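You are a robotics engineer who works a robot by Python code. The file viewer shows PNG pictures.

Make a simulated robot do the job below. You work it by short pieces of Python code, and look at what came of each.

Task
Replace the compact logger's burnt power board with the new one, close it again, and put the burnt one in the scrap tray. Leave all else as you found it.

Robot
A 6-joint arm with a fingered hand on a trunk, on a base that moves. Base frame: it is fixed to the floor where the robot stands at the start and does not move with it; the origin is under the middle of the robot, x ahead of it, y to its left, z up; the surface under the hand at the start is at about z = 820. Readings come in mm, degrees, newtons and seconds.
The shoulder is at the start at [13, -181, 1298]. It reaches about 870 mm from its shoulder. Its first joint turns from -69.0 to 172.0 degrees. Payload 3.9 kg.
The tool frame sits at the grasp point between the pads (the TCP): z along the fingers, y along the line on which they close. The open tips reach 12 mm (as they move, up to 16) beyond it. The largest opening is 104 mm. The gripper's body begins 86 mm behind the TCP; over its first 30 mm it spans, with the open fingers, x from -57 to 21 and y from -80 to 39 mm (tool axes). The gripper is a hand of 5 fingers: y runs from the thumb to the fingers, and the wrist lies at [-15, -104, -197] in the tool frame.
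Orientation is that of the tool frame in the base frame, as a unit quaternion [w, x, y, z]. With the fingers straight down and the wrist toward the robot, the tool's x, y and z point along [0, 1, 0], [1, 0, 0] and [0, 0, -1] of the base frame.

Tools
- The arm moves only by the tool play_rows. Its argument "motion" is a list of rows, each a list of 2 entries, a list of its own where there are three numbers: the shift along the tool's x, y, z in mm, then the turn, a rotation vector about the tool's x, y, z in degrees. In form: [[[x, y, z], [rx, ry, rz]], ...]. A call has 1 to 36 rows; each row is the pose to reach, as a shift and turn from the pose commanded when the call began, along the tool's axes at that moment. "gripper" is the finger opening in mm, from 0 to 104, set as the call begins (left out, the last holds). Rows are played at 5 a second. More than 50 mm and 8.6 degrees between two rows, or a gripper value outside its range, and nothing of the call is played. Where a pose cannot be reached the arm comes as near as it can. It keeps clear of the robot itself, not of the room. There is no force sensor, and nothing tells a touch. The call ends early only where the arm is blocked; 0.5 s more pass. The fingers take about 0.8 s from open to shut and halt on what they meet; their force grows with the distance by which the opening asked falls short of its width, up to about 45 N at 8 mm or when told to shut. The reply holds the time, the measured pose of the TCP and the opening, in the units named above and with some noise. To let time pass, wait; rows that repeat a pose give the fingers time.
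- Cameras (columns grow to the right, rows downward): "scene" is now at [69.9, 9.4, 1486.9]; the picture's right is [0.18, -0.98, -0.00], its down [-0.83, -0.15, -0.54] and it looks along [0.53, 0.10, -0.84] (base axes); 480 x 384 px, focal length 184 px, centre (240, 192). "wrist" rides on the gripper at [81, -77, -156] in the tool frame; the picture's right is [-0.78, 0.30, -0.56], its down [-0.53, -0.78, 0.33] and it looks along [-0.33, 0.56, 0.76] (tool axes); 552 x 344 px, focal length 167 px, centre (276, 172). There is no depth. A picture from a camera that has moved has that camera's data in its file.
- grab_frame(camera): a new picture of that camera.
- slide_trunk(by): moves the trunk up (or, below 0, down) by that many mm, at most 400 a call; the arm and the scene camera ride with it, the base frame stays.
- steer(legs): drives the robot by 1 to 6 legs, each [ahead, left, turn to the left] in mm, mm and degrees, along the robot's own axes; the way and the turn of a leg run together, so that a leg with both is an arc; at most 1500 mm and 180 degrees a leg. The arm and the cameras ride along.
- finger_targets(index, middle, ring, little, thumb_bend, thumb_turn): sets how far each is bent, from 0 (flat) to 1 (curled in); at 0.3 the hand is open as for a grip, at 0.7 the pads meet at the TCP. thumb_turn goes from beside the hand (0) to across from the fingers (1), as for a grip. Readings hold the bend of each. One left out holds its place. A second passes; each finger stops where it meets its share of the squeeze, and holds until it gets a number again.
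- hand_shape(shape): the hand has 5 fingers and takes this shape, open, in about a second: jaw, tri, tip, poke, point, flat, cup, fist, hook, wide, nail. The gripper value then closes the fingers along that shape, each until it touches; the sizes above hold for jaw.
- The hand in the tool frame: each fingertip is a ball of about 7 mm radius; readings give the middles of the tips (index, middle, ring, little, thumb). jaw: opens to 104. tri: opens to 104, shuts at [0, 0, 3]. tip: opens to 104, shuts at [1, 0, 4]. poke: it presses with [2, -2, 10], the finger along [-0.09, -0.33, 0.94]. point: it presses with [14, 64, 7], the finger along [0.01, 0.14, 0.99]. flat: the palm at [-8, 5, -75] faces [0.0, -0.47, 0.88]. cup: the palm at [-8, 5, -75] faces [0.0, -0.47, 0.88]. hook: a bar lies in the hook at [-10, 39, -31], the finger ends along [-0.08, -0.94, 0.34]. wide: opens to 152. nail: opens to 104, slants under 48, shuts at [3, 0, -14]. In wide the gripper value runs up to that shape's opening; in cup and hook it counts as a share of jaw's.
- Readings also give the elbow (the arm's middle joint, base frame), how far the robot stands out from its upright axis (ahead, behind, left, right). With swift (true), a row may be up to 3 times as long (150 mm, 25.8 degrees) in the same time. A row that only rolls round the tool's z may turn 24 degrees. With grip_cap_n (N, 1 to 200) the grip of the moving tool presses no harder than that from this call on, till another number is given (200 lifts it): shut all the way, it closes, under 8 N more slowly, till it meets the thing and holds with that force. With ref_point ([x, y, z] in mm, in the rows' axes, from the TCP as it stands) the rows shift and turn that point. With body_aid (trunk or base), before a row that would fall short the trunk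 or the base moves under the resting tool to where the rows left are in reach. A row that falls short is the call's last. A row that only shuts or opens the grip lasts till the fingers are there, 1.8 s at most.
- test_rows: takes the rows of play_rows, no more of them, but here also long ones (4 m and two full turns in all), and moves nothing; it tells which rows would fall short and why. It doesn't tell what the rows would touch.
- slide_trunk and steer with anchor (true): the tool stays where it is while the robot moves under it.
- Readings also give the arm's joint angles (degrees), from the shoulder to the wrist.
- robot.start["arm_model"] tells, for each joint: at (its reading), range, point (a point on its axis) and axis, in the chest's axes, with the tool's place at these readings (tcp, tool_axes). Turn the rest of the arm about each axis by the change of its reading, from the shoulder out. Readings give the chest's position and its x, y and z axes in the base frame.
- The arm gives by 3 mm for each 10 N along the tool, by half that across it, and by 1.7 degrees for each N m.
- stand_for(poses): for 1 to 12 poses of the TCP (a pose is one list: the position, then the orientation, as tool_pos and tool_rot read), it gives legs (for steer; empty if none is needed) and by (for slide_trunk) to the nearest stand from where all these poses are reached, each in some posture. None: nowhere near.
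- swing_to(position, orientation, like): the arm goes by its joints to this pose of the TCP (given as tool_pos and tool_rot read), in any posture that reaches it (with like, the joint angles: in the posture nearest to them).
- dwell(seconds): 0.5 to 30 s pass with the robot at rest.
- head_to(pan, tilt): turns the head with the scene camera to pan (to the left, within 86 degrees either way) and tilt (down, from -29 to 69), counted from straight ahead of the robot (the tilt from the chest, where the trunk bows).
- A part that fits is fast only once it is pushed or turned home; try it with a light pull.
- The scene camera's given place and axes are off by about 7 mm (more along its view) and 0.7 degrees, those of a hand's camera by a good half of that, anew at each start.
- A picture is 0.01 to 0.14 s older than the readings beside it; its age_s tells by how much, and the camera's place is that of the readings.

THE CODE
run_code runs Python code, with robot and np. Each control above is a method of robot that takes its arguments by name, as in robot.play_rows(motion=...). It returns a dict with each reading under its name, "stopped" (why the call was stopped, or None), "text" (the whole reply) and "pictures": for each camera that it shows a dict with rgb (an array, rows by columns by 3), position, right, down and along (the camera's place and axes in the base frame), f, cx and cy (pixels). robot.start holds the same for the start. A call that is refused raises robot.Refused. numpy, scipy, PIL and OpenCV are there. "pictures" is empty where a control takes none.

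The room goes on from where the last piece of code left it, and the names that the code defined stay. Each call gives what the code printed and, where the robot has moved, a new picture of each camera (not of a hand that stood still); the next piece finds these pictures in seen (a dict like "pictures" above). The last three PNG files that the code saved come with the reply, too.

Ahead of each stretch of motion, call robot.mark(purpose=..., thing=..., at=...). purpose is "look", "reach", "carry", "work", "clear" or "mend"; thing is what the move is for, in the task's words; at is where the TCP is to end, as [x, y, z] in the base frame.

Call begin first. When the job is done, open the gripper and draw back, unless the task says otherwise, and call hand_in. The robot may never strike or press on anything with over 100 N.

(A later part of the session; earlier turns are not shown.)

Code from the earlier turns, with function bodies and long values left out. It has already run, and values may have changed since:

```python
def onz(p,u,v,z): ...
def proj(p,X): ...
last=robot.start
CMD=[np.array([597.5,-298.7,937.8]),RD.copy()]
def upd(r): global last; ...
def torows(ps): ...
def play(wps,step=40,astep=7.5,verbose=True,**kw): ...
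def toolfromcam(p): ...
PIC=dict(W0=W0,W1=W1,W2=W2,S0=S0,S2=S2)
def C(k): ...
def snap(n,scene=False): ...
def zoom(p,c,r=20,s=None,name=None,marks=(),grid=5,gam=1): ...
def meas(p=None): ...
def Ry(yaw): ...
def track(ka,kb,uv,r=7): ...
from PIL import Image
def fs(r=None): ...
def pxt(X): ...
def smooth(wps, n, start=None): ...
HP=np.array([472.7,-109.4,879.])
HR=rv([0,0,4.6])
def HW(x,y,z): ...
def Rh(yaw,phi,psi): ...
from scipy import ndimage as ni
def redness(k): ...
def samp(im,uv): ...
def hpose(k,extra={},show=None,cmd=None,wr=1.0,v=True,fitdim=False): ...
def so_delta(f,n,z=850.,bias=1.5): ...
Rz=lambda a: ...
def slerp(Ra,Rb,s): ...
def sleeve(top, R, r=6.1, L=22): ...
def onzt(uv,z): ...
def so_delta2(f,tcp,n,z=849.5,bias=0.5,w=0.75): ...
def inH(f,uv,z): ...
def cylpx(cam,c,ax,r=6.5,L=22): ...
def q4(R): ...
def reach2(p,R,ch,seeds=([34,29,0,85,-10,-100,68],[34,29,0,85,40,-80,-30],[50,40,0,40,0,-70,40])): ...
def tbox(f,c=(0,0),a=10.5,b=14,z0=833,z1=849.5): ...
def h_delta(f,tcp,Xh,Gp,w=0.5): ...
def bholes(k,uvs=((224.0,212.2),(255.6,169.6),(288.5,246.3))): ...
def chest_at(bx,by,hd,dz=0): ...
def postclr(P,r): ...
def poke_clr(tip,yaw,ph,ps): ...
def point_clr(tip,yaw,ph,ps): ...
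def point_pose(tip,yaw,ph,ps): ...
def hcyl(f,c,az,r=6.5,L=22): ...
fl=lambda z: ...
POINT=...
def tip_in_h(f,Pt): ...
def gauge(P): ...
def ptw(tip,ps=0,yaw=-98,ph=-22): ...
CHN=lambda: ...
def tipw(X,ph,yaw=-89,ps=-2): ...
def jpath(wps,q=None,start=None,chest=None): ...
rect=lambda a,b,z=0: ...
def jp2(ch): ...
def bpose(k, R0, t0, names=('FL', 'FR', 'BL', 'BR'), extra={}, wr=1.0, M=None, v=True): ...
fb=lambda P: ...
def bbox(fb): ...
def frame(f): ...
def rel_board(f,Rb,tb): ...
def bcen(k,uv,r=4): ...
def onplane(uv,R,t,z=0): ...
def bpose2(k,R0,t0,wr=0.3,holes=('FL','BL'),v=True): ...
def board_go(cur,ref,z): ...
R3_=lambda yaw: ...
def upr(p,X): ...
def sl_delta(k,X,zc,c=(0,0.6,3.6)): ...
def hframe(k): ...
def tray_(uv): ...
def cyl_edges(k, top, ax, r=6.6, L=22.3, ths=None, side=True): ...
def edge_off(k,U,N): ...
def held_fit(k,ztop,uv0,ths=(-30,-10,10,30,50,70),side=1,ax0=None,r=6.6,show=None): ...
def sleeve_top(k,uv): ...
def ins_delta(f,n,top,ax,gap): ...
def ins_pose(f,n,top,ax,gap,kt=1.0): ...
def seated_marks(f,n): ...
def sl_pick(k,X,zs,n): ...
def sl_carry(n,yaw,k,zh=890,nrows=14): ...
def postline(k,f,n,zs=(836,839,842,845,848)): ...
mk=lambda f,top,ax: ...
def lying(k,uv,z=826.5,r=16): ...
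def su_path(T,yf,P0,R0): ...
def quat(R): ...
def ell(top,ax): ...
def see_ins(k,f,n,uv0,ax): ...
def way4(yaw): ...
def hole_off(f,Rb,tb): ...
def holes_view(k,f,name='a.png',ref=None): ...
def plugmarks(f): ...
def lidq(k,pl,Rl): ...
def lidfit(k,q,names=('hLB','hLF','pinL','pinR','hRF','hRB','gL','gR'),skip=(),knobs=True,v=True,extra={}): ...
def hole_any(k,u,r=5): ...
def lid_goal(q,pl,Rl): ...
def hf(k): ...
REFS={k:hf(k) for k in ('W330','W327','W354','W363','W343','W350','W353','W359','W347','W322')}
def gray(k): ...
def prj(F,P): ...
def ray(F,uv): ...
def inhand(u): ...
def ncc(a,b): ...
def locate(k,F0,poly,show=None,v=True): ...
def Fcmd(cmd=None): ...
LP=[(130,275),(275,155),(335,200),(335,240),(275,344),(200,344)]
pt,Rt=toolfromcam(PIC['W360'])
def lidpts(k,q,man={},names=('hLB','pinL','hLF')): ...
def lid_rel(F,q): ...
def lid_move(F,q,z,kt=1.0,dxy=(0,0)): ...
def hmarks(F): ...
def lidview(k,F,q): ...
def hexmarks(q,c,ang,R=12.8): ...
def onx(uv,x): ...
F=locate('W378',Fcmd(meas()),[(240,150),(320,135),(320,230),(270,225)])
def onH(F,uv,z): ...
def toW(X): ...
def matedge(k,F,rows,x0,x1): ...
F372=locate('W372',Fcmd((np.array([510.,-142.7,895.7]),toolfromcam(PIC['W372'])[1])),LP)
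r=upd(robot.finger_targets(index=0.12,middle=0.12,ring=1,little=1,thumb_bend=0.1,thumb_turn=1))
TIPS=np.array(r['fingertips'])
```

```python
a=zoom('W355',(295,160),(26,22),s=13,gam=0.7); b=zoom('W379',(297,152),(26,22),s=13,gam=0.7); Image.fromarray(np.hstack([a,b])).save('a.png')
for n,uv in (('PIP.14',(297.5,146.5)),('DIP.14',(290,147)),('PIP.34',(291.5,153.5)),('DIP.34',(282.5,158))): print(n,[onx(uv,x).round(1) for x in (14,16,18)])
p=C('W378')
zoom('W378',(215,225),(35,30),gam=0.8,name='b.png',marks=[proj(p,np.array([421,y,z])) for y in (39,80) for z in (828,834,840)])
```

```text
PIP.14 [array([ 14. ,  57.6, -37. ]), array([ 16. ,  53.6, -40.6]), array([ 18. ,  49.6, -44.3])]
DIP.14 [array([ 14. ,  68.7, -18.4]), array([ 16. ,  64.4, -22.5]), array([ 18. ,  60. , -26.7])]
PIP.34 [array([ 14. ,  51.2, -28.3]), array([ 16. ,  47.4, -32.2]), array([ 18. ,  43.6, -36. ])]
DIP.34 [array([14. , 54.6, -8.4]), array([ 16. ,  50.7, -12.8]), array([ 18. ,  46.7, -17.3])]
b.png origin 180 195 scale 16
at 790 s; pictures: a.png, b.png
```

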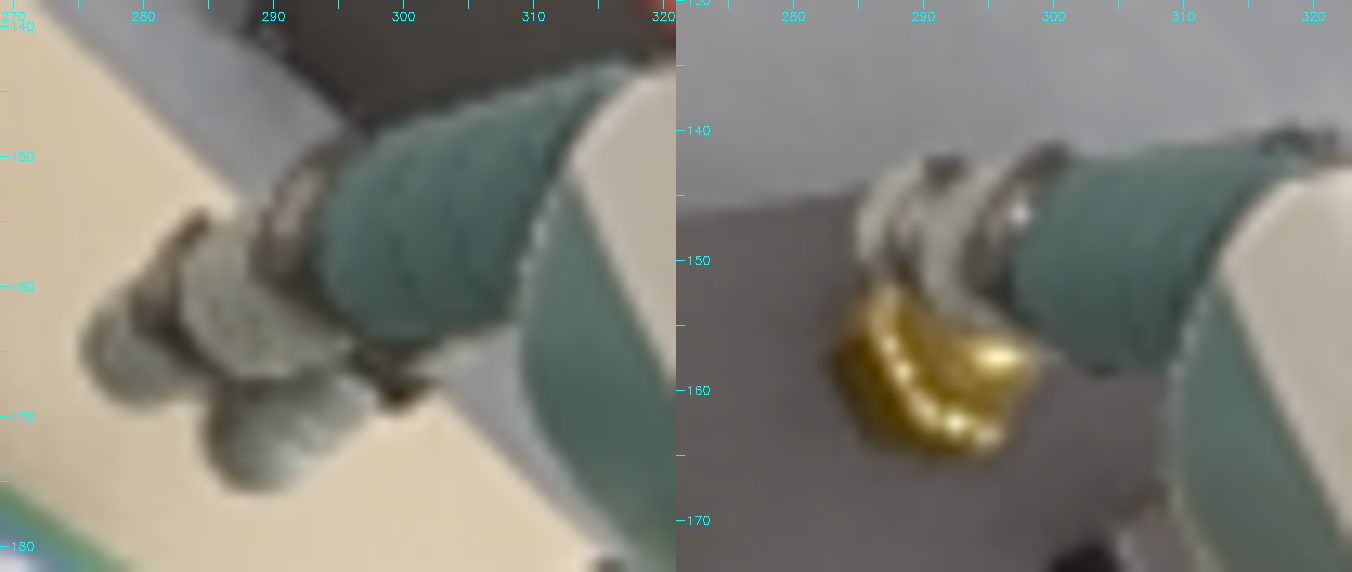

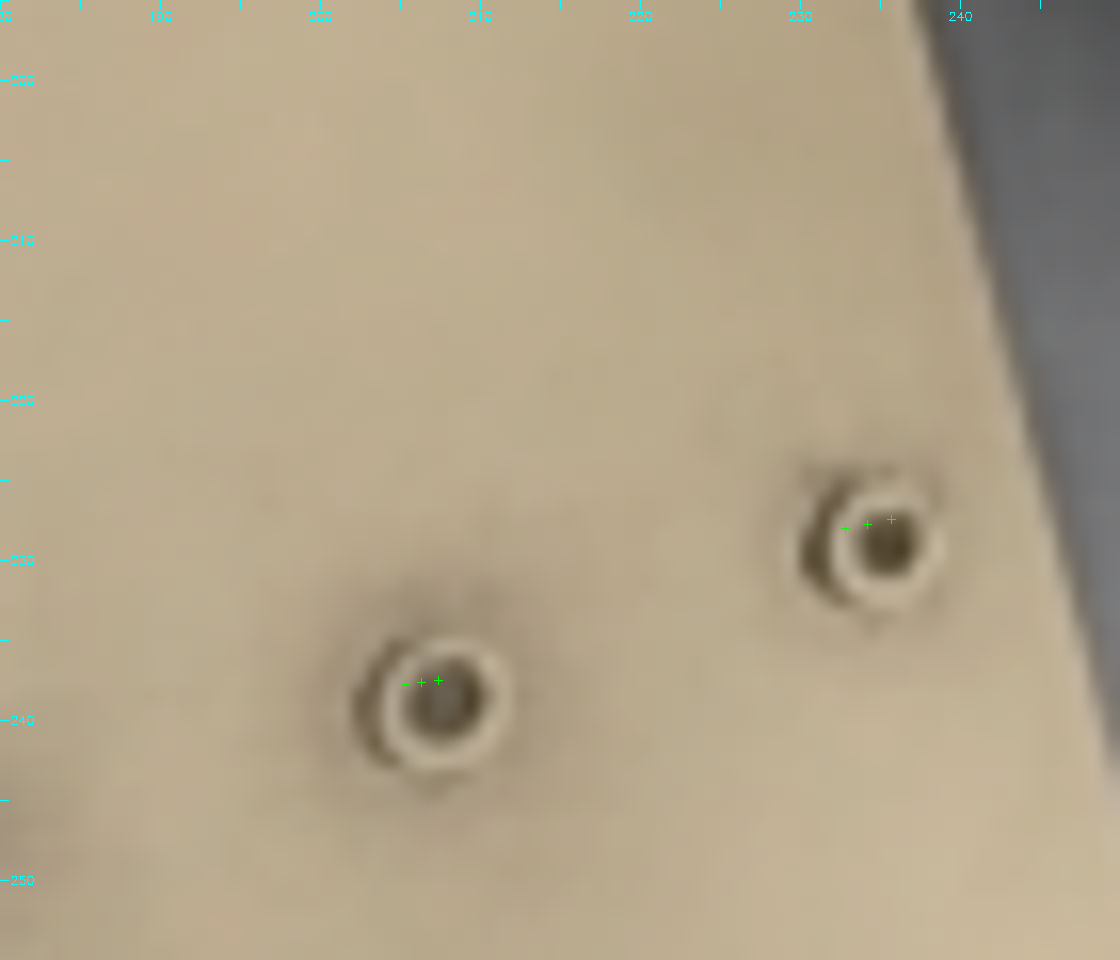

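```python
TI=np.array([8.5,55.,3.8]); TM=np.array([-7.9,55.,4.0]); TT=np.array([0.9,-74.6,-6.2])
def plough(yaw,ps,mid):
    R=Rh(yaw,0,ps); return np.array(mid,float)-R@((TI+TM)/2),R
for ps in (5,-5): 
    p,R=plough(-130,ps,(450,0,827.5)); print(ps,[(p+R@t).round(1) for t in (TI,TM,TT)])
ps=[s for s in (5,-5) if (plough(-130,s,(0,0,0))[1]@TT)[2]>(plough(-130,-s,(0,0,0))[1]@TT)[2]][0]
for yaw in (-125,-130):
    w=[plough(-85,ps/2,(470,15,915)),plough(yaw,ps,(455,4,890)),plough(yaw,ps,(455,0,828)),plough(yaw,ps,(530,2,828)),plough(yaw,ps,(600,-12,828)),plough(yaw,ps,(595,-12,900))]
    o=jpath(w); print(yaw,max(x[0] for x in o),min(x[2] for x in o),[x[1] for x in o[::5]]); print(robot.test_rows(motion=torows(w))['text'])
```

```text
5 [array([456.3,  -5.3, 827.6]), array([443.7,   5.3, 827.4]), array([532.9,  97.8, 848.9])]
-5 [array([456.3,  -5.3, 827.6]), array([443.7,   5.3, 827.4]), array([534. ,  99.2, 826.3])]
-125 49.1 (48, 'logger', 13) [[19, 29, 116, 3, -106, 47], [30, 12, 103, -25, -115, 57], [36, 7, 86, -35, -115, 81], [44, 9, 64, -28, -115, 107], [54, 8, 44, -24, -109, 113], [76, 7, 6, -26, -88, 120]]
would fall short: row 1, 2, 3, 5, 6 (row 1: joint 5 at its end (1 is at the shoulder); short by 9.0 mm and 7.0 degrees; the last pose is in reach with the trunk moved by -100.0 mm; with body_aid the robot looks for a place from which the rows are in reach)
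fingertips at the last pose, as now bent (base frame): [[588.0, -37.0, 909.0], [567.0, -33.0, 906.0], [608.0, 51.0, 971.0], [598.0, 56.0, 976.0], [670.0, 93.0, 921.0]]
-130 51.9 (45, 'logger', 13) [[19, 29, 116, 3, -106, 47], [30, 12, 103, -25, -115, 57], [36, 7, 86, -35, -115, 81], [51, 9, 54, -28, -115, 111], [52, 9, 47, -23, -113, 117], [74, 8, 6, -25, -87, 125]]
would fall short: row 1, 2, 3, 4, 5, 6 (row 1: joint 5 at its end (1 is at the shoulder); short by 9.0 mm and 7.0 degrees; the last pose is in reach with the trunk moved by -150.0 mm; with body_aid the robot looks for a place from which the rows are in reach)
fingertips at the last pose, as now bent (base frame): [[586.0, -36.0, 909.0], [565.0, -30.0, 906.0], [614.0, 50.0, 971.0], [604.0, 56.0, 976.0], [678.0, 86.0, 921.0]]
at 790 s; pictures: scene, wrist
```

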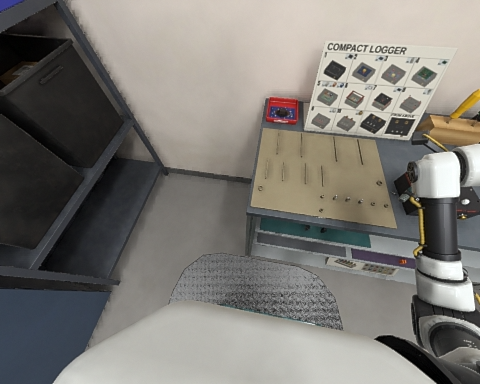

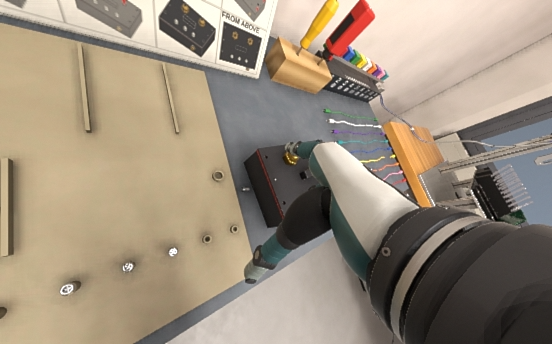

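```python
r=upd(robot.finger_targets(index=0.32,middle=0.32,thumb_bend=0.35,thumb_turn=0.15)); print(r['bend'],r['fingertips']); snap('380',True)
TIPS=np.array(r['fingertips']); zoom('W380',(275,175),(65,55),gam=0.7,name='a.png',marks=list(pxt(TIPS)))
```

```text
[0.33, 0.32, 1.0, 1.0, 0.33, 0.51] [[6.2, 53.6, 4.0], [-10.9, 56.4, 4.1], [-26.1, -10.2, -62.1], [-36.4, -8.9, -67.4], [71.8, -49.6, -18.6]]
a.png origin 210 120 scale 9
at 792 s; pictures: scene, wrist, a.png
```

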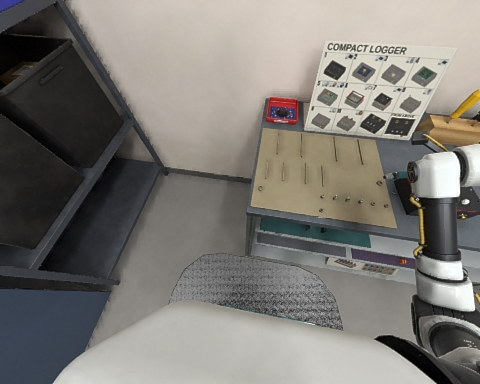

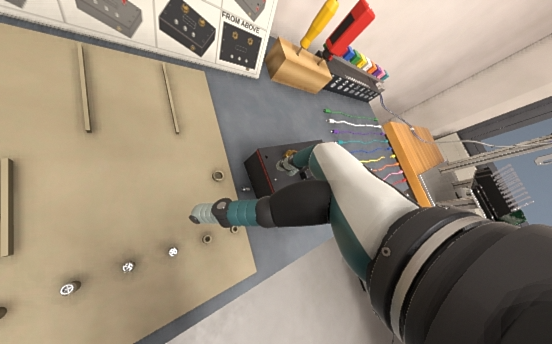

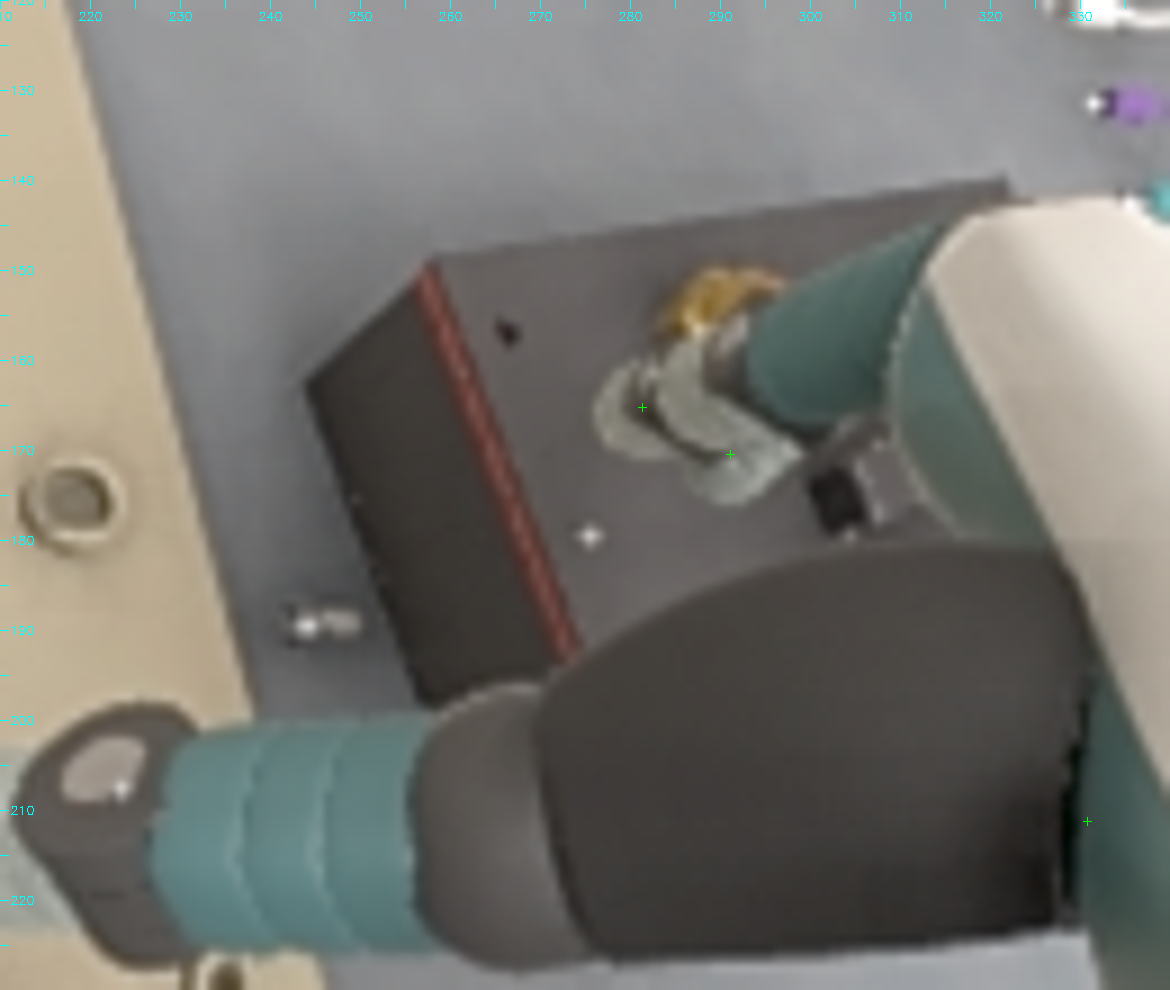

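```python
t=robot.test_rows(motion=[[[0,0,0],[0,0,0]]]); print(t['text']); print({k:v for k,v in t.items() if k not in ('text','pictures')})
for n,uv in (('PIP',(290.5,158.5)),('DIP',(282,161.5))): print(n,[onx(uv,x).round(1) for x in (12,14,16)])
print(pxt(TIPS[4]))
```

```text
every row is in reach
fingertips at the last pose, as now bent (base frame): [[484.0, -11.0, 925.0], [474.0, -25.0, 925.0], [416.0, 9.0, 991.0], [409.0, 0.0, 996.0], [451.0, 107.0, 948.0]]
{'stopped': None, 'every row is in reach': '', 'fingertips at the last pose, as now bent (base frame)': [[484.0, -11.0, 925.0], [474.0, -25.0, 925.0], [416.0, 9.0, 991.0], [409.0, 0.0, 996.0], [451.0, 107.0, 948.0]]}
PIP [array([ 12. ,  45.8, -26.1]), array([ 14. ,  42.2, -30. ]), array([ 16. ,  38.6, -33.8])]
DIP [array([12. , 51. , -6.3]), array([ 14. ,  47.3, -10.7]), array([ 16. ,  43.6, -15.1])]
[[197.89 208.52]]
at 792 s; pictures: scene, wrist
```

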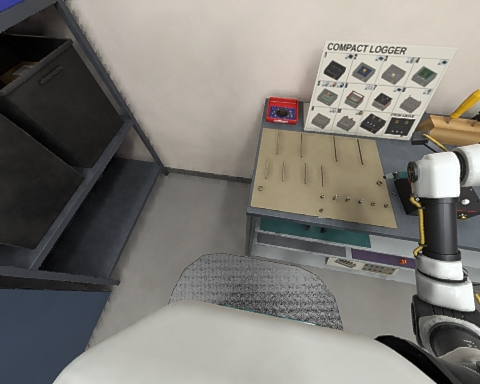

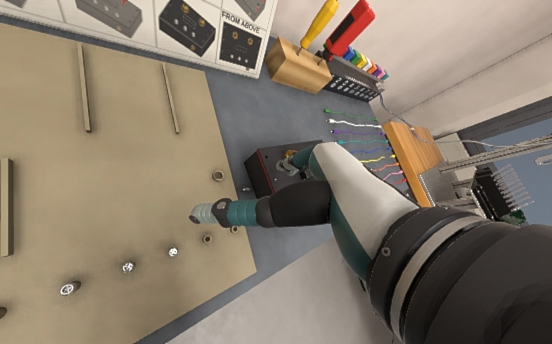

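```python
TI,TM=TIPS[0].copy(),TIPS[1].copy()
w=[plough(-48,1,(462,-4,915)),plough(-52,2,(454,0,895)),plough(-52,2,(453,0,850))]
w2=[plough(-52,2,(453,0,827.5)),plough(-52,2,(535,0,827.5)),plough(-52,2,(605,-14,827.5))]
o=jpath(w+w2); print(max(x[0] for x in o),min(x[2] for x in o),[x[1] for x in o[::3]]); t=robot.test_rows(motion=torows(w+w2))['text']; print(t)
if t.startswith('every'):
    play(smooth(w,9)); fs(); snap('381')
    F=locate('W381',Fcmd(meas()),[(262,130),(340,120),(340,200),(275,200)])
    print([toW(F[0].T@(t-F[1])).round(1) for t in (TI,TM)])
    zoom('W381',(275,160),(36,30),gam=0.7,name='a.png',marks=list(pxt(TIPS[:2]))+[prj(F,np.array([(-64,89.8,-59),(64,89.8,-59)]))])
```

```text
0.0 (36, 'logger', 13) [[16, 32, 119, 6, -105, 48], [13, 24, 116, -4, -104, 51], [13, 20, 108, -8, -95, 50], [24, 15, 93, -12, -90, 47], [37, 13, 73, -14, -82, 46]]
every row is in reach
fingertips at the last pose, as now bent (base frame): [[611.0, -8.0, 827.0], [599.0, -20.0, 827.0], [549.0, 22.0, 895.0], [541.0, 14.0, 900.0], [600.0, 114.0, 854.0]]
t 793.8 stop None pos [421.5  44.6 855.8] err [ 0.4 -0.  -0.2] rerr [-0.1  0.   0.2] w 128.6 q [10.6, 21.9, 0.0, 114.7, -6.1, -100.1, 51.2]
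t 793.8 p [421.5, 44.6, 855.8] w 128.6 bend [0.33, 0.32, 1.0, 1.0, 0.33, 0.15] I [ 6.2 53.6  4. ] M [-10.9  56.4   4.1] T [102.1 -32.7 -57.8]
W381 3 TCP in housing [-38.18 160.54 858.96] guess [-38.4 158.  858.4] rot [ 0.04 -0.02 -0.02] med res 0.03
[array([459.6,   9.4, 853.2]), array([447.9,  -3.4, 853. ])]
a.png origin 239 130 scale 16
at 794 s; pictures: scene, wrist, a.png
```

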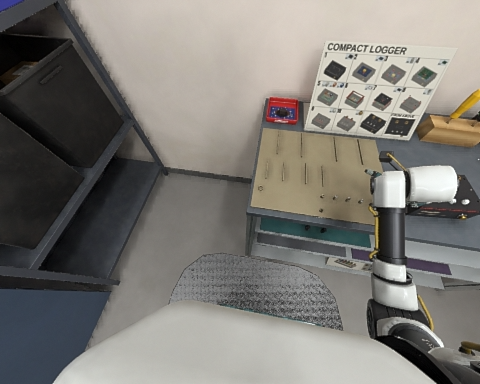

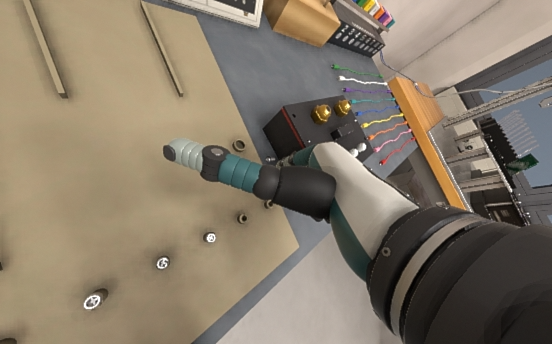

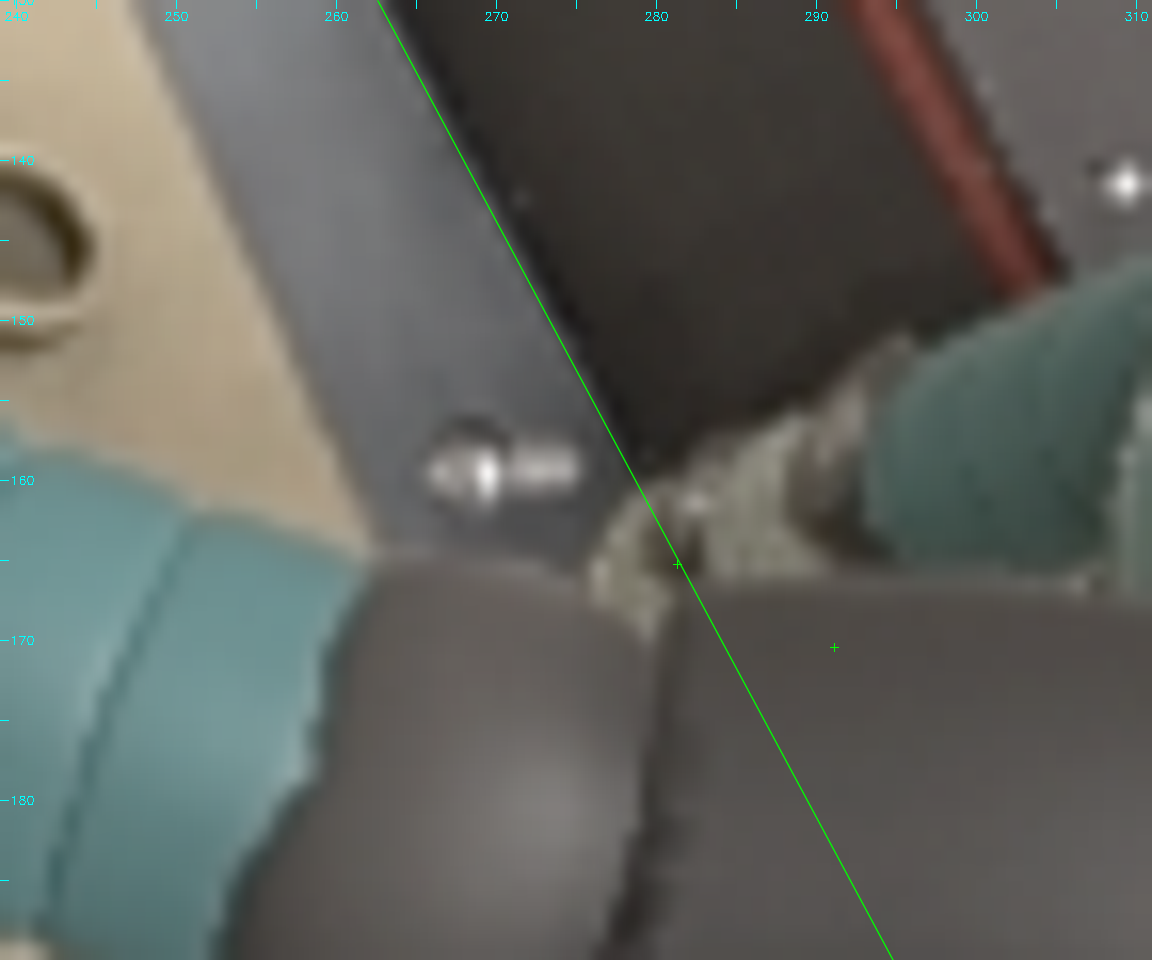

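```python
play(smooth([plough(-52,2,(453,-1.5,840)),plough(-52,2,(454,-1.5,827.3))],5)); snap('382')
F=locate('W382',Fcmd(meas()),[(262,130),(340,120),(340,200),(275,200)])
print([toW(F[0].T@(t-F[1])).round(1) for t in (TI,TM)])
zoom('W382',(280,155),(26,22),gam=0.7,name='a.png',marks=list(pxt(TIPS[:2]))+[prj(F,np.array([(-64,89.8,-59),(64,89.8,-59)]))])
```

```text
t 795.3 stop None pos [422.5  45.5 831.9] err [ 0.4  2.4 -1.4] rerr [-0.7 -0.3  0.4] w 128.6 q [8.6, 20.7, 0.0, 112.3, -7.7, -95.5, 51.5]
W382 1 TCP in housing [-36.03 159.85 835.79] guess [-37.8 158.6 835.1] rot [0. 0. 0.] med res 0.0
[array([462.1,   9. , 830.6]), array([450.4,  -3.8, 830.5])]
a.png origin 254 133 scale 22
at 795 s; pictures: scene, wrist, a.png
```

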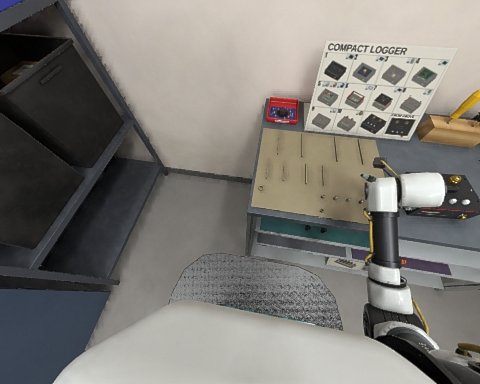

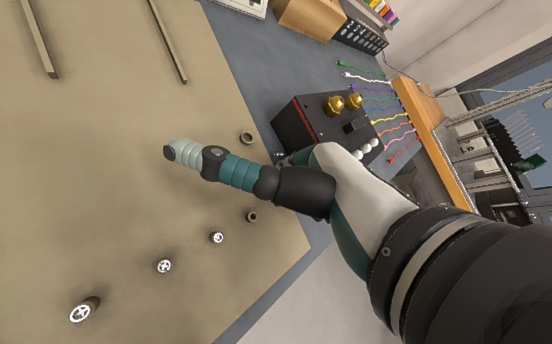

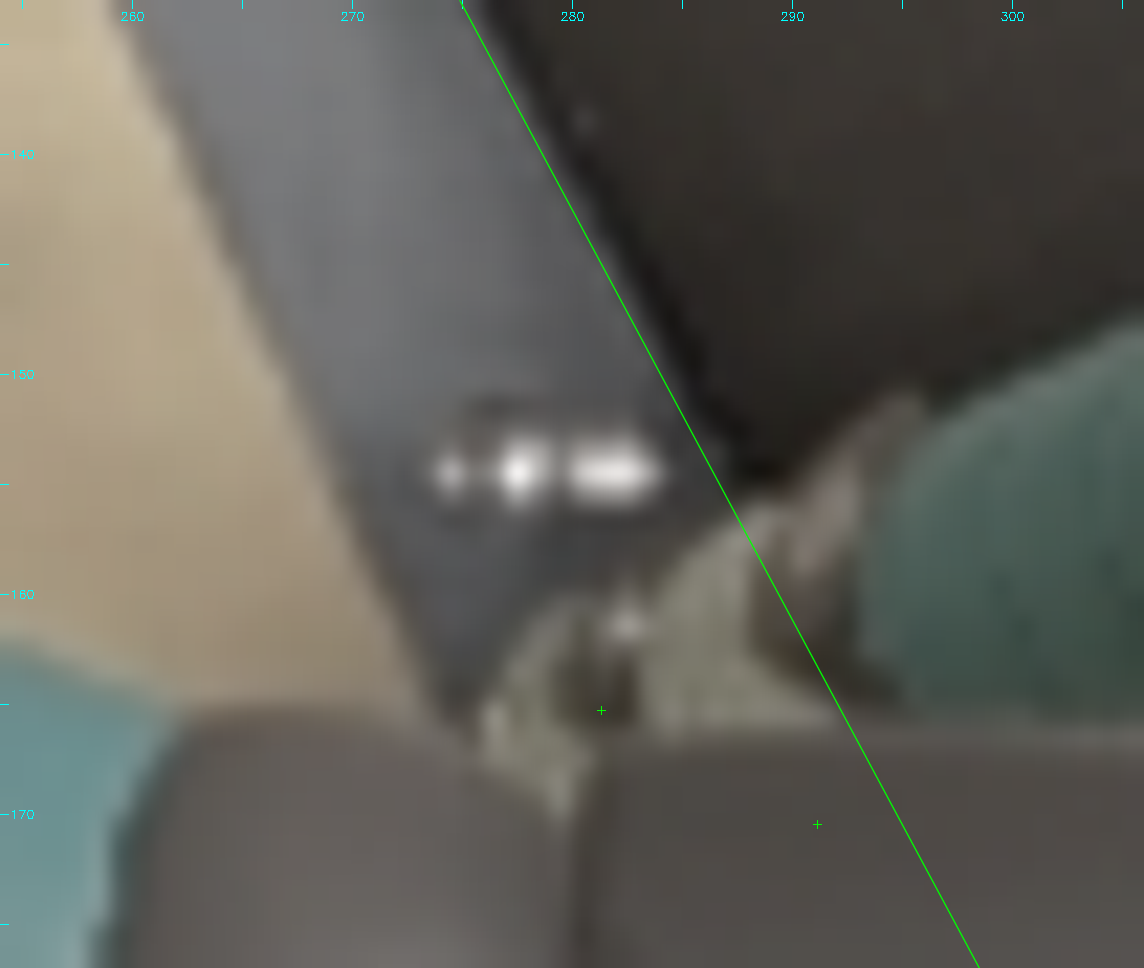

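```python
robot.mark(purpose='mend',thing='screw',at=[float(v) for v in plough(-52,2,(600,-12,828))[0]])
play([plough(-52,2,(x,-1.5,827.7)) for x in (458,463,469,475,481,487,493,499,504,507)]); fs(); snap('383')
zoom('W383',(280,160),(30,25),gam=0.6,name='a.png',marks=list(pxt(TIPS[:2])))
```

```text
t 797.8 stop None pos [479.4  44.4 835.9] err [4.3 1.3 2.2] rerr [-0.6 -0.5  0.5] w 128.5 q [18.6, 16.6, 0.0, 100.8, -10.9, -92.5, 47.8]
t 797.8 p [479.4, 44.4, 835.9] w 128.5 bend [0.33, 0.31, 1.0, 1.0, 0.33, 0.15] I [ 6.2 53.6  4. ] M [-12.5  56.2   7.2] T [102.1 -32.7 -57.8]
a.png origin 250 135 scale 20
at 798 s; pictures: scene, wrist, a.png
```

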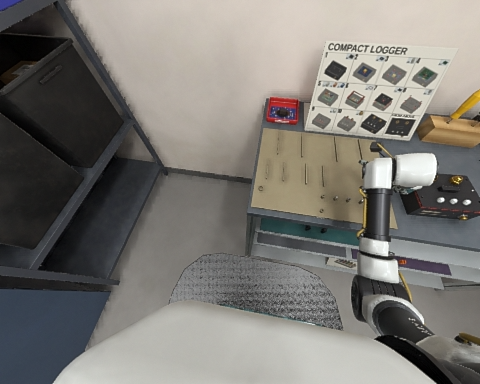

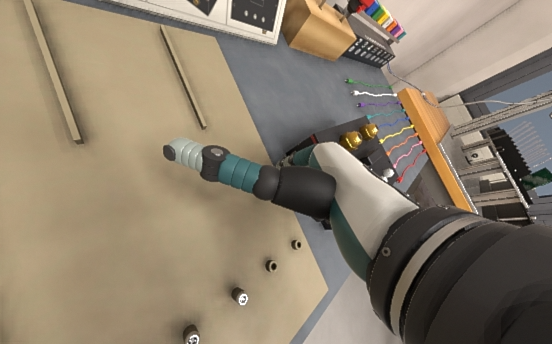

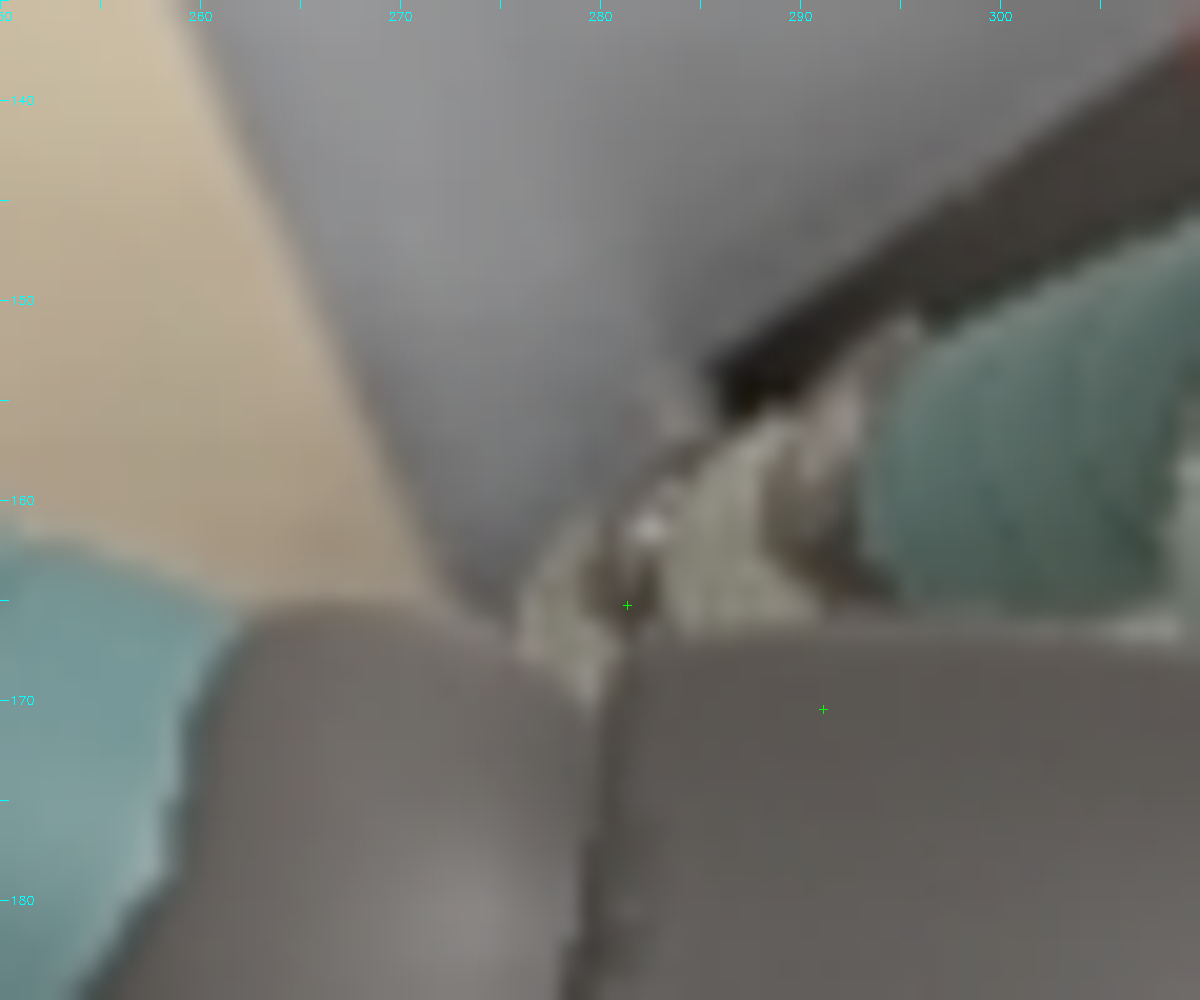

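```python
print(last['text']); print(CMD[0])
F=Fcmd(meas()); zoom('W383',(283,160),(14,12),gam=0.5,name='a.png',marks=[prj(F,np.array([(-64,89.8,-59),(64.6,89.8,-59),(64.6,0,-59)]))])
zoom('W383',(276,172),(110,100),gam=0.7,name='b.png',marks=[prj(F,np.array([(-64,89.8,z),(64.6,89.8,z),(64.6,-89.8,z)])) for z in (-59,3)])
print(toW(onH(F,(283.3,154.5),822)),[toW(F[0].T@(t-F[1])).round(1) for t in (TI,TM)])
```

```text
clock: 797.8
tool_pos: [479.4, 44.4, 835.9]
tool_rot: [-0.01, 0.944, 0.33, -0.003]
width: 128.5
shape: fingers
bend: [0.33, 0.31, 1.0, 1.0, 0.33, 0.15]
fingertips: [[6.2, 53.6, 4.0], [-12.5, 56.2, 7.2], [-24.3, -9.7, -61.8], [-36.4, -8.9, -67.4], [102.1, -32.7, -57.8]]
joint angles: [18.6, 16.6, 0.0, 100.8, -10.9, -92.5, 47.8]
elbow: [127.2, 161.2, 906.2]
joints allow a turn about the tool's z of: [60.0, -140.0]
trunk travel left (down, up): [-309.0, 148.0]
robot x, y, heading: [-15.4, 434.3, 0.1]
stands out: [564.0, 311.0, 290.0, 463.0]
chest position: [-23.7, 435.5, 1204.6]
chest axes: [[0.9982, 0.0014, -0.0601], [-0.0013, 1.0, 0.0016], [0.0601, -0.0016, 0.9982]]
head pan, tilt: [10.1, 56.9]
[475.1   43.15 833.67]
a.png origin 269 148 scale 41
b.png origin 166 72 scale 5
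[532.86 -14.47 822.  ] [array([517.1,   7.5, 832.5]), array([505.5,  -5.3, 832.4])]
at 798 s; pictures: a.png, b.png
```

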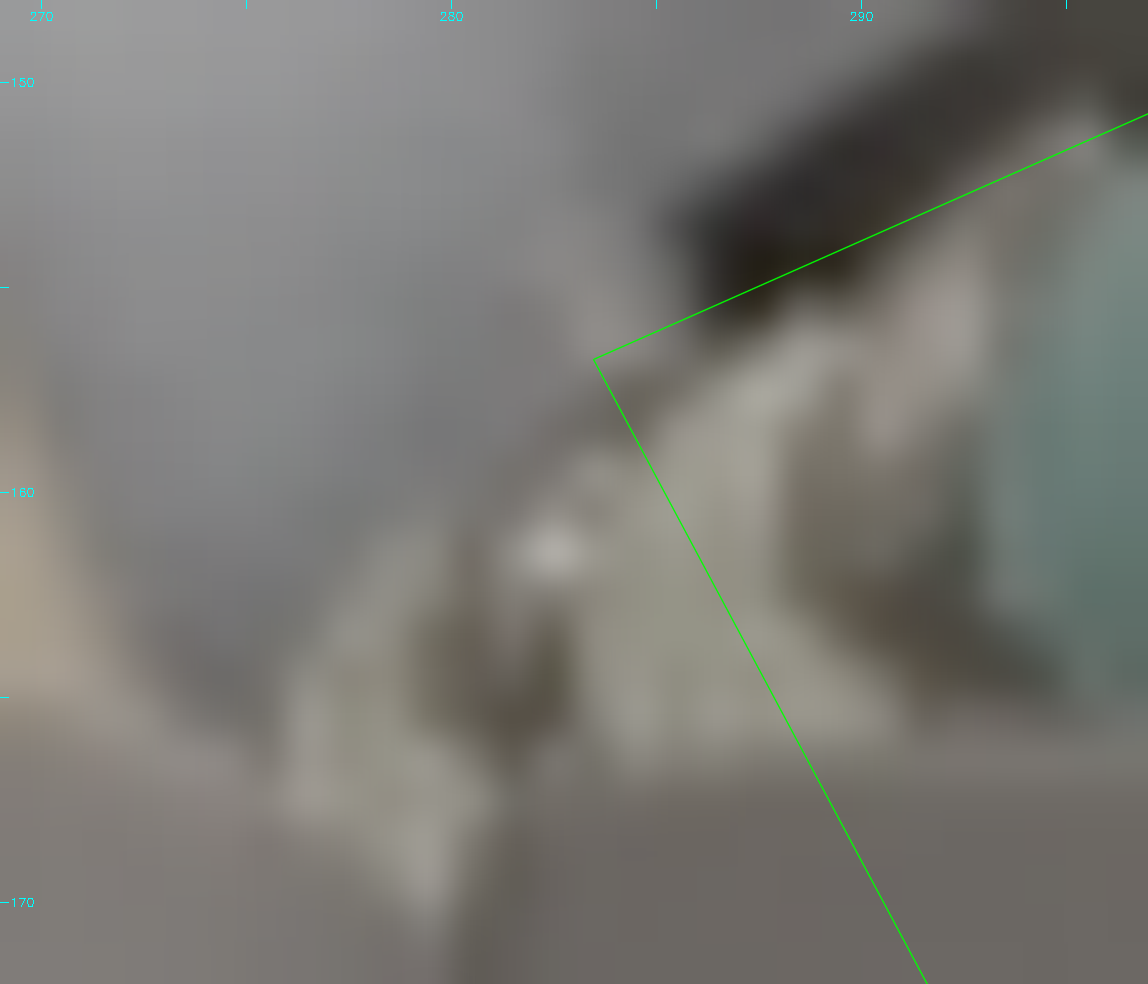

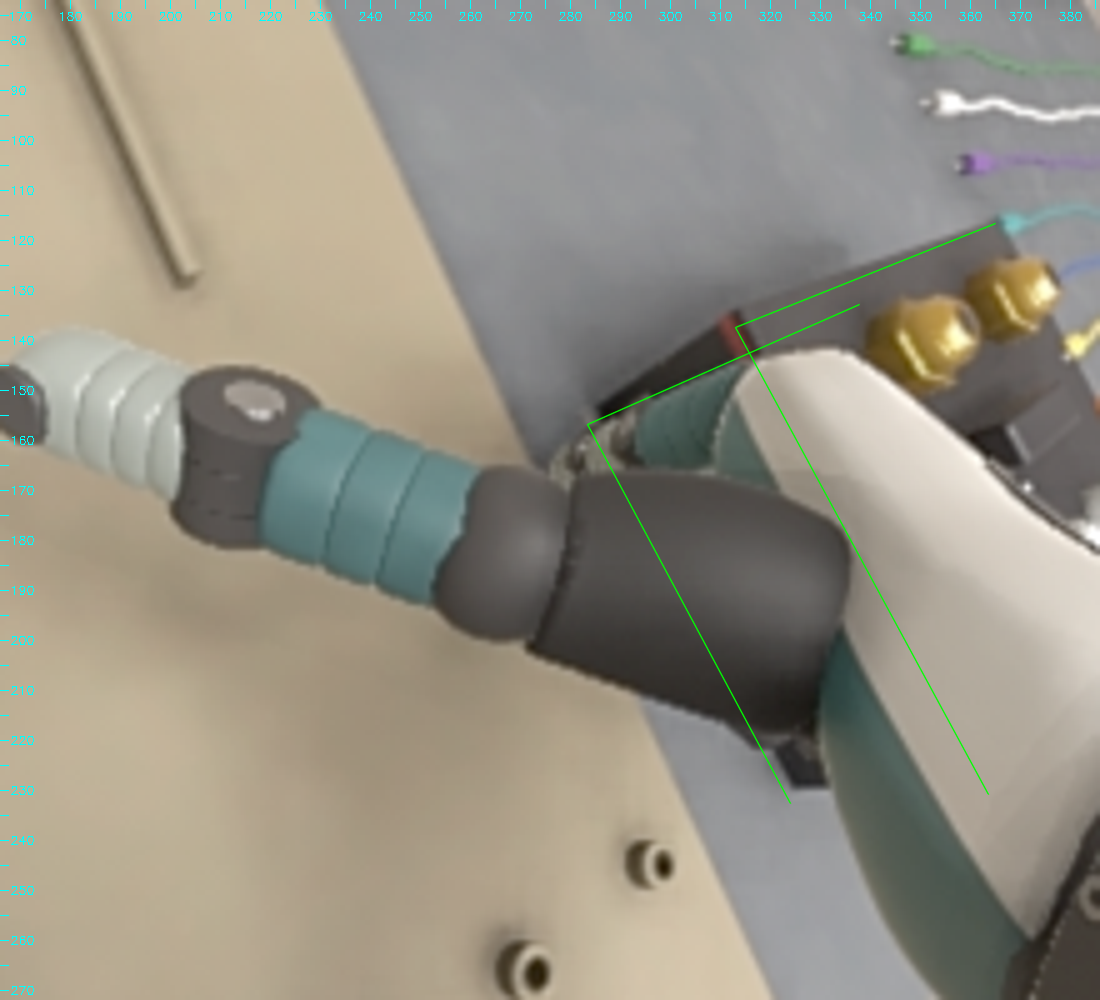

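```python
r=upd(robot.finger_targets(thumb_turn=0.55)); print(r['bend'],r['fingertips'],r['tool_pos'],r['tool_rot']); snap('384')
F=locate('W384',Fcmd(),[(278,150),(315,125),(375,110),(400,200),(330,235),(290,200)])
print([toW(F[0].T@(t-F[1])).round(1) for t in (TI,TM)])
zoom('W384',(288,168),(26,22),gam=0.55,name='a.png',marks=[prj(F,np.array([(-64,89.8,-59),(64.6,89.8,-59),(64.6,0,-59)]))])
```

```text
[0.32, 0.37, 1.0, 1.0, 0.34, 0.57] [[6.0, 56.4, 3.0], [-18.7, 49.0, 4.9], [-24.3, -9.7, -61.8], [-36.4, -8.9, -67.4], [64.2, -51.0, -13.8]] [476.8, 46.7, 835.5] [-0.01, 0.944, 0.329, -0.005]
W384 1 TCP in housing [ 21.87 151.84 840.02] guess [ 14.6 151.9 835.9] rot [0. 0. 0.] med res 0.0
[array([520.1,   5.4, 834.2]), array([508.3,  -7.3, 834. ])]
a.png origin 262 146 scale 22
at 800 s; pictures: scene, wrist, a.png
```

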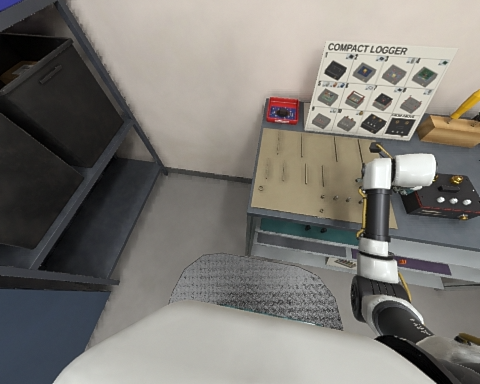

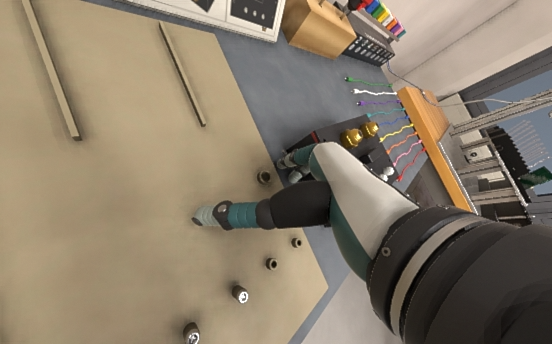

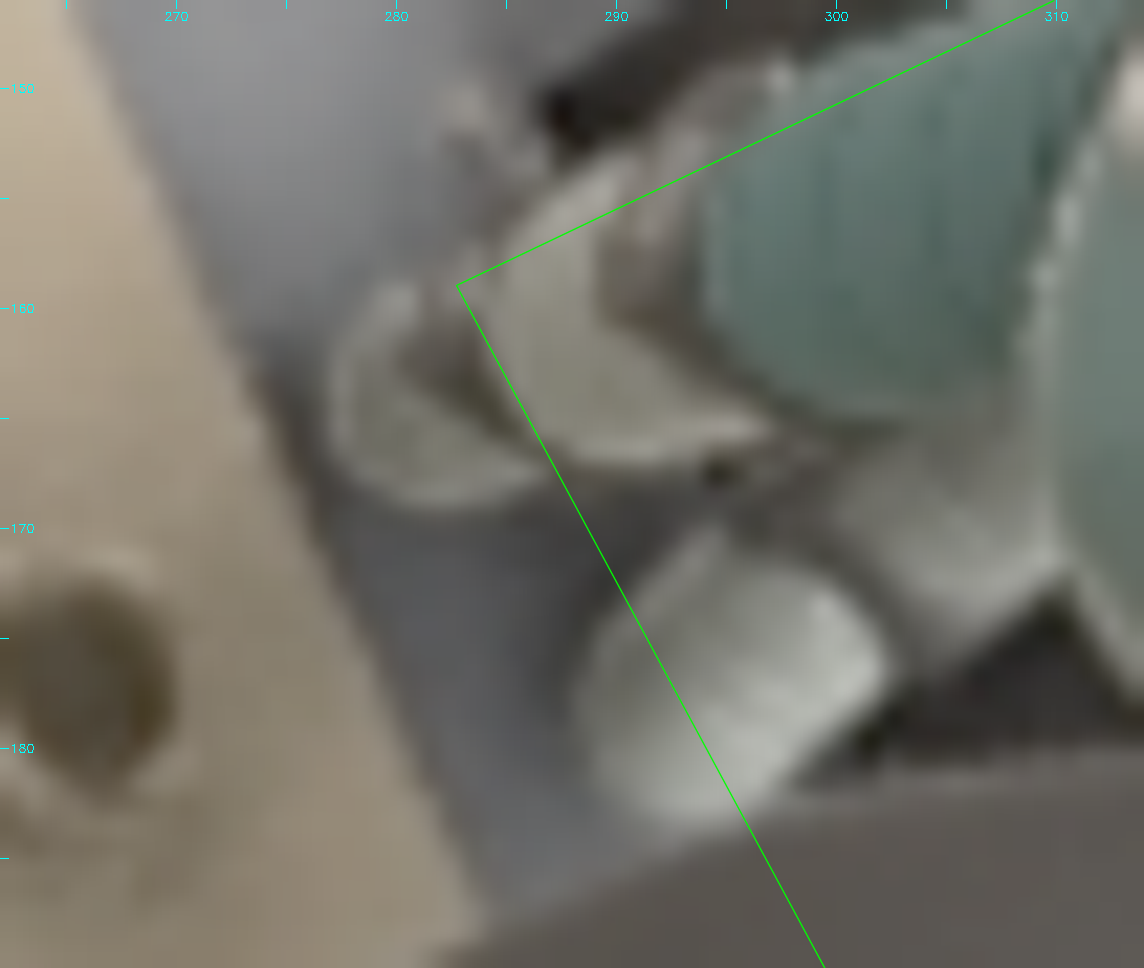

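```python
snap('384s',True)
for k in ('S372s','S378','S380','S384s'):
    pass
a=zoom('S380',(440,195),(40,30),s=8,gam=0.7); b=zoom('S384s',(440,195),(40,30),s=8,gam=0.7)
c=zoom('W384',(284,153),(10,7),s=32,gam=0.5); d=zoom('W384s',(284,153),(10,7),s=32,gam=0.5)
Image.fromarray(np.vstack([np.hstack([a,b]),np.hstack([c,d])])).save('a.png')
print([track('S380','S384s',u,5).round(2) for u in ((455,181),(466,202),(475,213),(465,130),(320,210),(283,110))])
# tool pose from the arm reading, with landmarks on the mat and cords measured in W378
F0=locate('W378',Fcmd((np.array([440,20,930.]),Ry(-42))),[(240,150),(320,135),(320,230),(270,225)],v=False)
p=C('W384'); p8=C('W378')
L={'green':((327.5,109),(345.5,81),823),'white':((329,120.5),(353,92.5),823)}
for n,(u8,u,z) in L.items(): print(n,onz(p8,*u8,z).round(1),onz(p,*u,z).round(1))
print('corner',onz(p8,243.7,162.3,820).round(1),onz(p,286.5,150.7,820).round(1),'blob',onz(p,283.5,152,823).round(1))
pt,Rt=toolfromcam(PIC['W384']); print(pt,[(pt+Rt@np.array(t)).round(1) for t in r['fingertips'][:2]])
```

```text
[array([-228.47,   77.01], dtype=float32), array([-34.47,  -9.63], dtype=float32), array([1.68, 0.81], dtype=float32), array([-0.02,  0.32], dtype=float32), array([0.57, 0.23], dtype=float32), array([0.29, 0.04], dtype=float32)]
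Traceback (most recent call last):
  File "code461", line 12, in <module>
    for n,(u8,u,z) in L.items(): print(n,onz(p8,*u8,z).round(1),onz(p,*u,z).round(1))
                                         ~~~^^^^^^^^^^
  File "code2", line 14, in onz
    d=ray(p,u,v); return p['position']+d*(z-p['position'][2])/d[2]
TypeError: ray() takes 2 positional arguments but 3 were given
at 800 s; pictures: a.png
```

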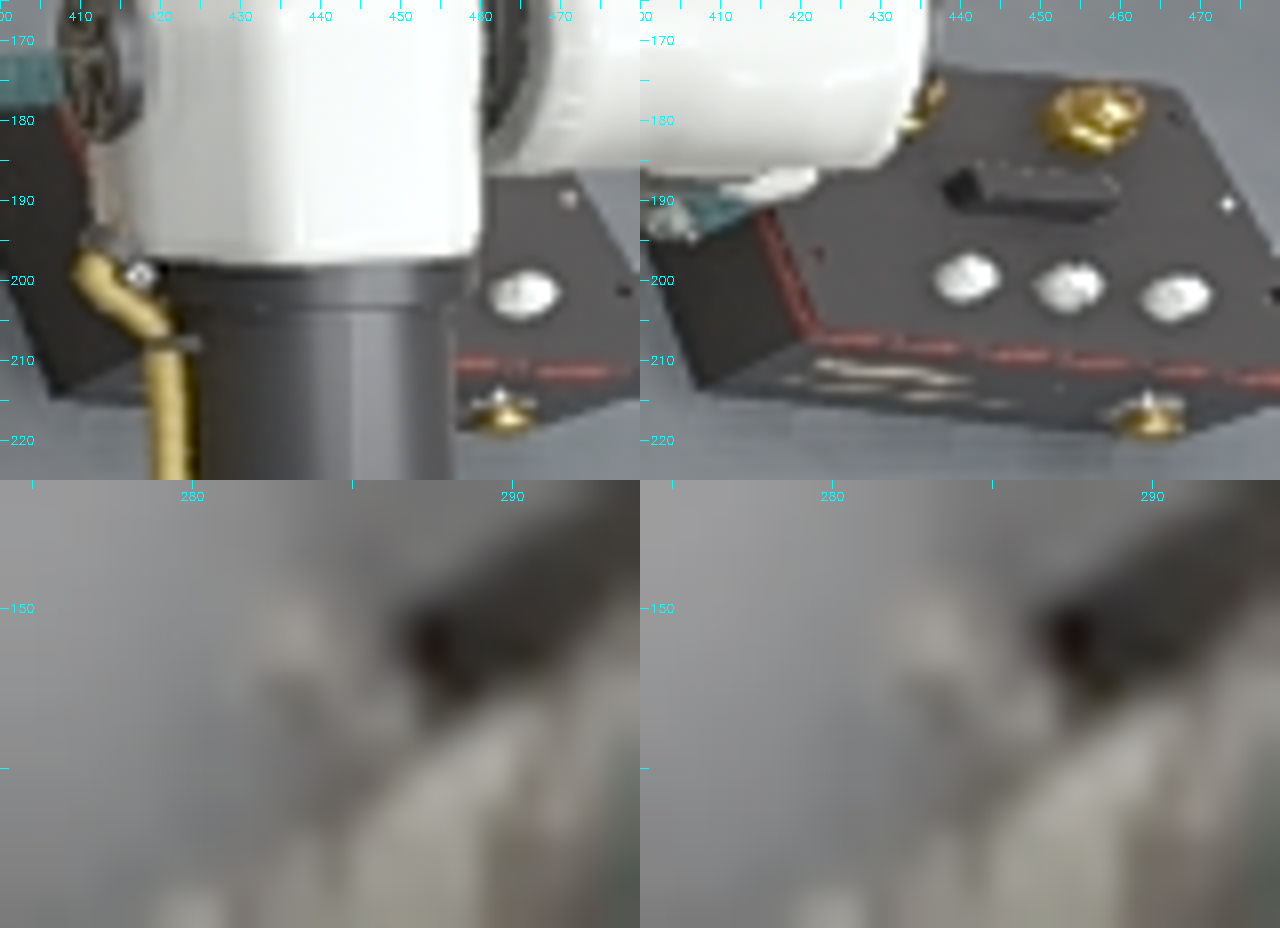

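```python
rayF=ray
def ray(p,u,v=None):
    if v is None: return rayF(p,u)
    return p['along']+(u-p['cx'])/p['f']*p['right']+(v-p['cy'])/p['f']*p['down']
print(onz(C('W341'),263.11,205.79,850))
p=C('W384'); p8=C('W378')
for n,(u8,u,z) in L.items(): print(n,onz(p8,*u8,z).round(1),onz(p,*u,z).round(1))
print('corner',onz(p8,243.7,162.3,820).round(1),onz(p,286.5,150.7,820).round(1),'blob',onz(p,283.2,150.5,822).round(1),onz(p,285.5,154,822).round(1))
print('ring',onz(p8,218.6,175.8,838).round(1),onz(p,265.5,177.5,838).round(1))
pt,Rt=toolfromcam(PIC['W384']); print(pt,[(pt+Rt@np.array(t)).round(1) for t in r['fingertips'][:2]])
print('mat edge',[onz(p,*u,828).round(1) for u in ((265,146),(274,164),(283.5,187))])
zoom('W384',(320,160),(75,65),gam=0.7,name='a.png')
```

```text
[363.52 124.7  850.  ]
green [ 689.8 -379.5  823. ] [ 672.9 -344.6  823. ]
white [ 643.6 -360.1  823. ] [ 636.7 -355.6  823. ]
corner [529.1 -14.9 820. ] [532.  -22.2 820. ] blob [533.2 -14.  822. ] [527.2 -15.3 822. ]
ring [504.5  44.5 838. ] [504.5  46.3 838. ]
[474.59  45.14 833.62] [array([514.3,   4.8, 829.2]), array([490.3,  -4.8, 827.6])]
mat edge [array([544.6,  19.1, 828. ]), array([517.8,  17.8, 828. ]), array([484.9,  19.3, 828. ])]
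a.png origin 245 95 scale 7
at 800 s; pictures: a.png
```

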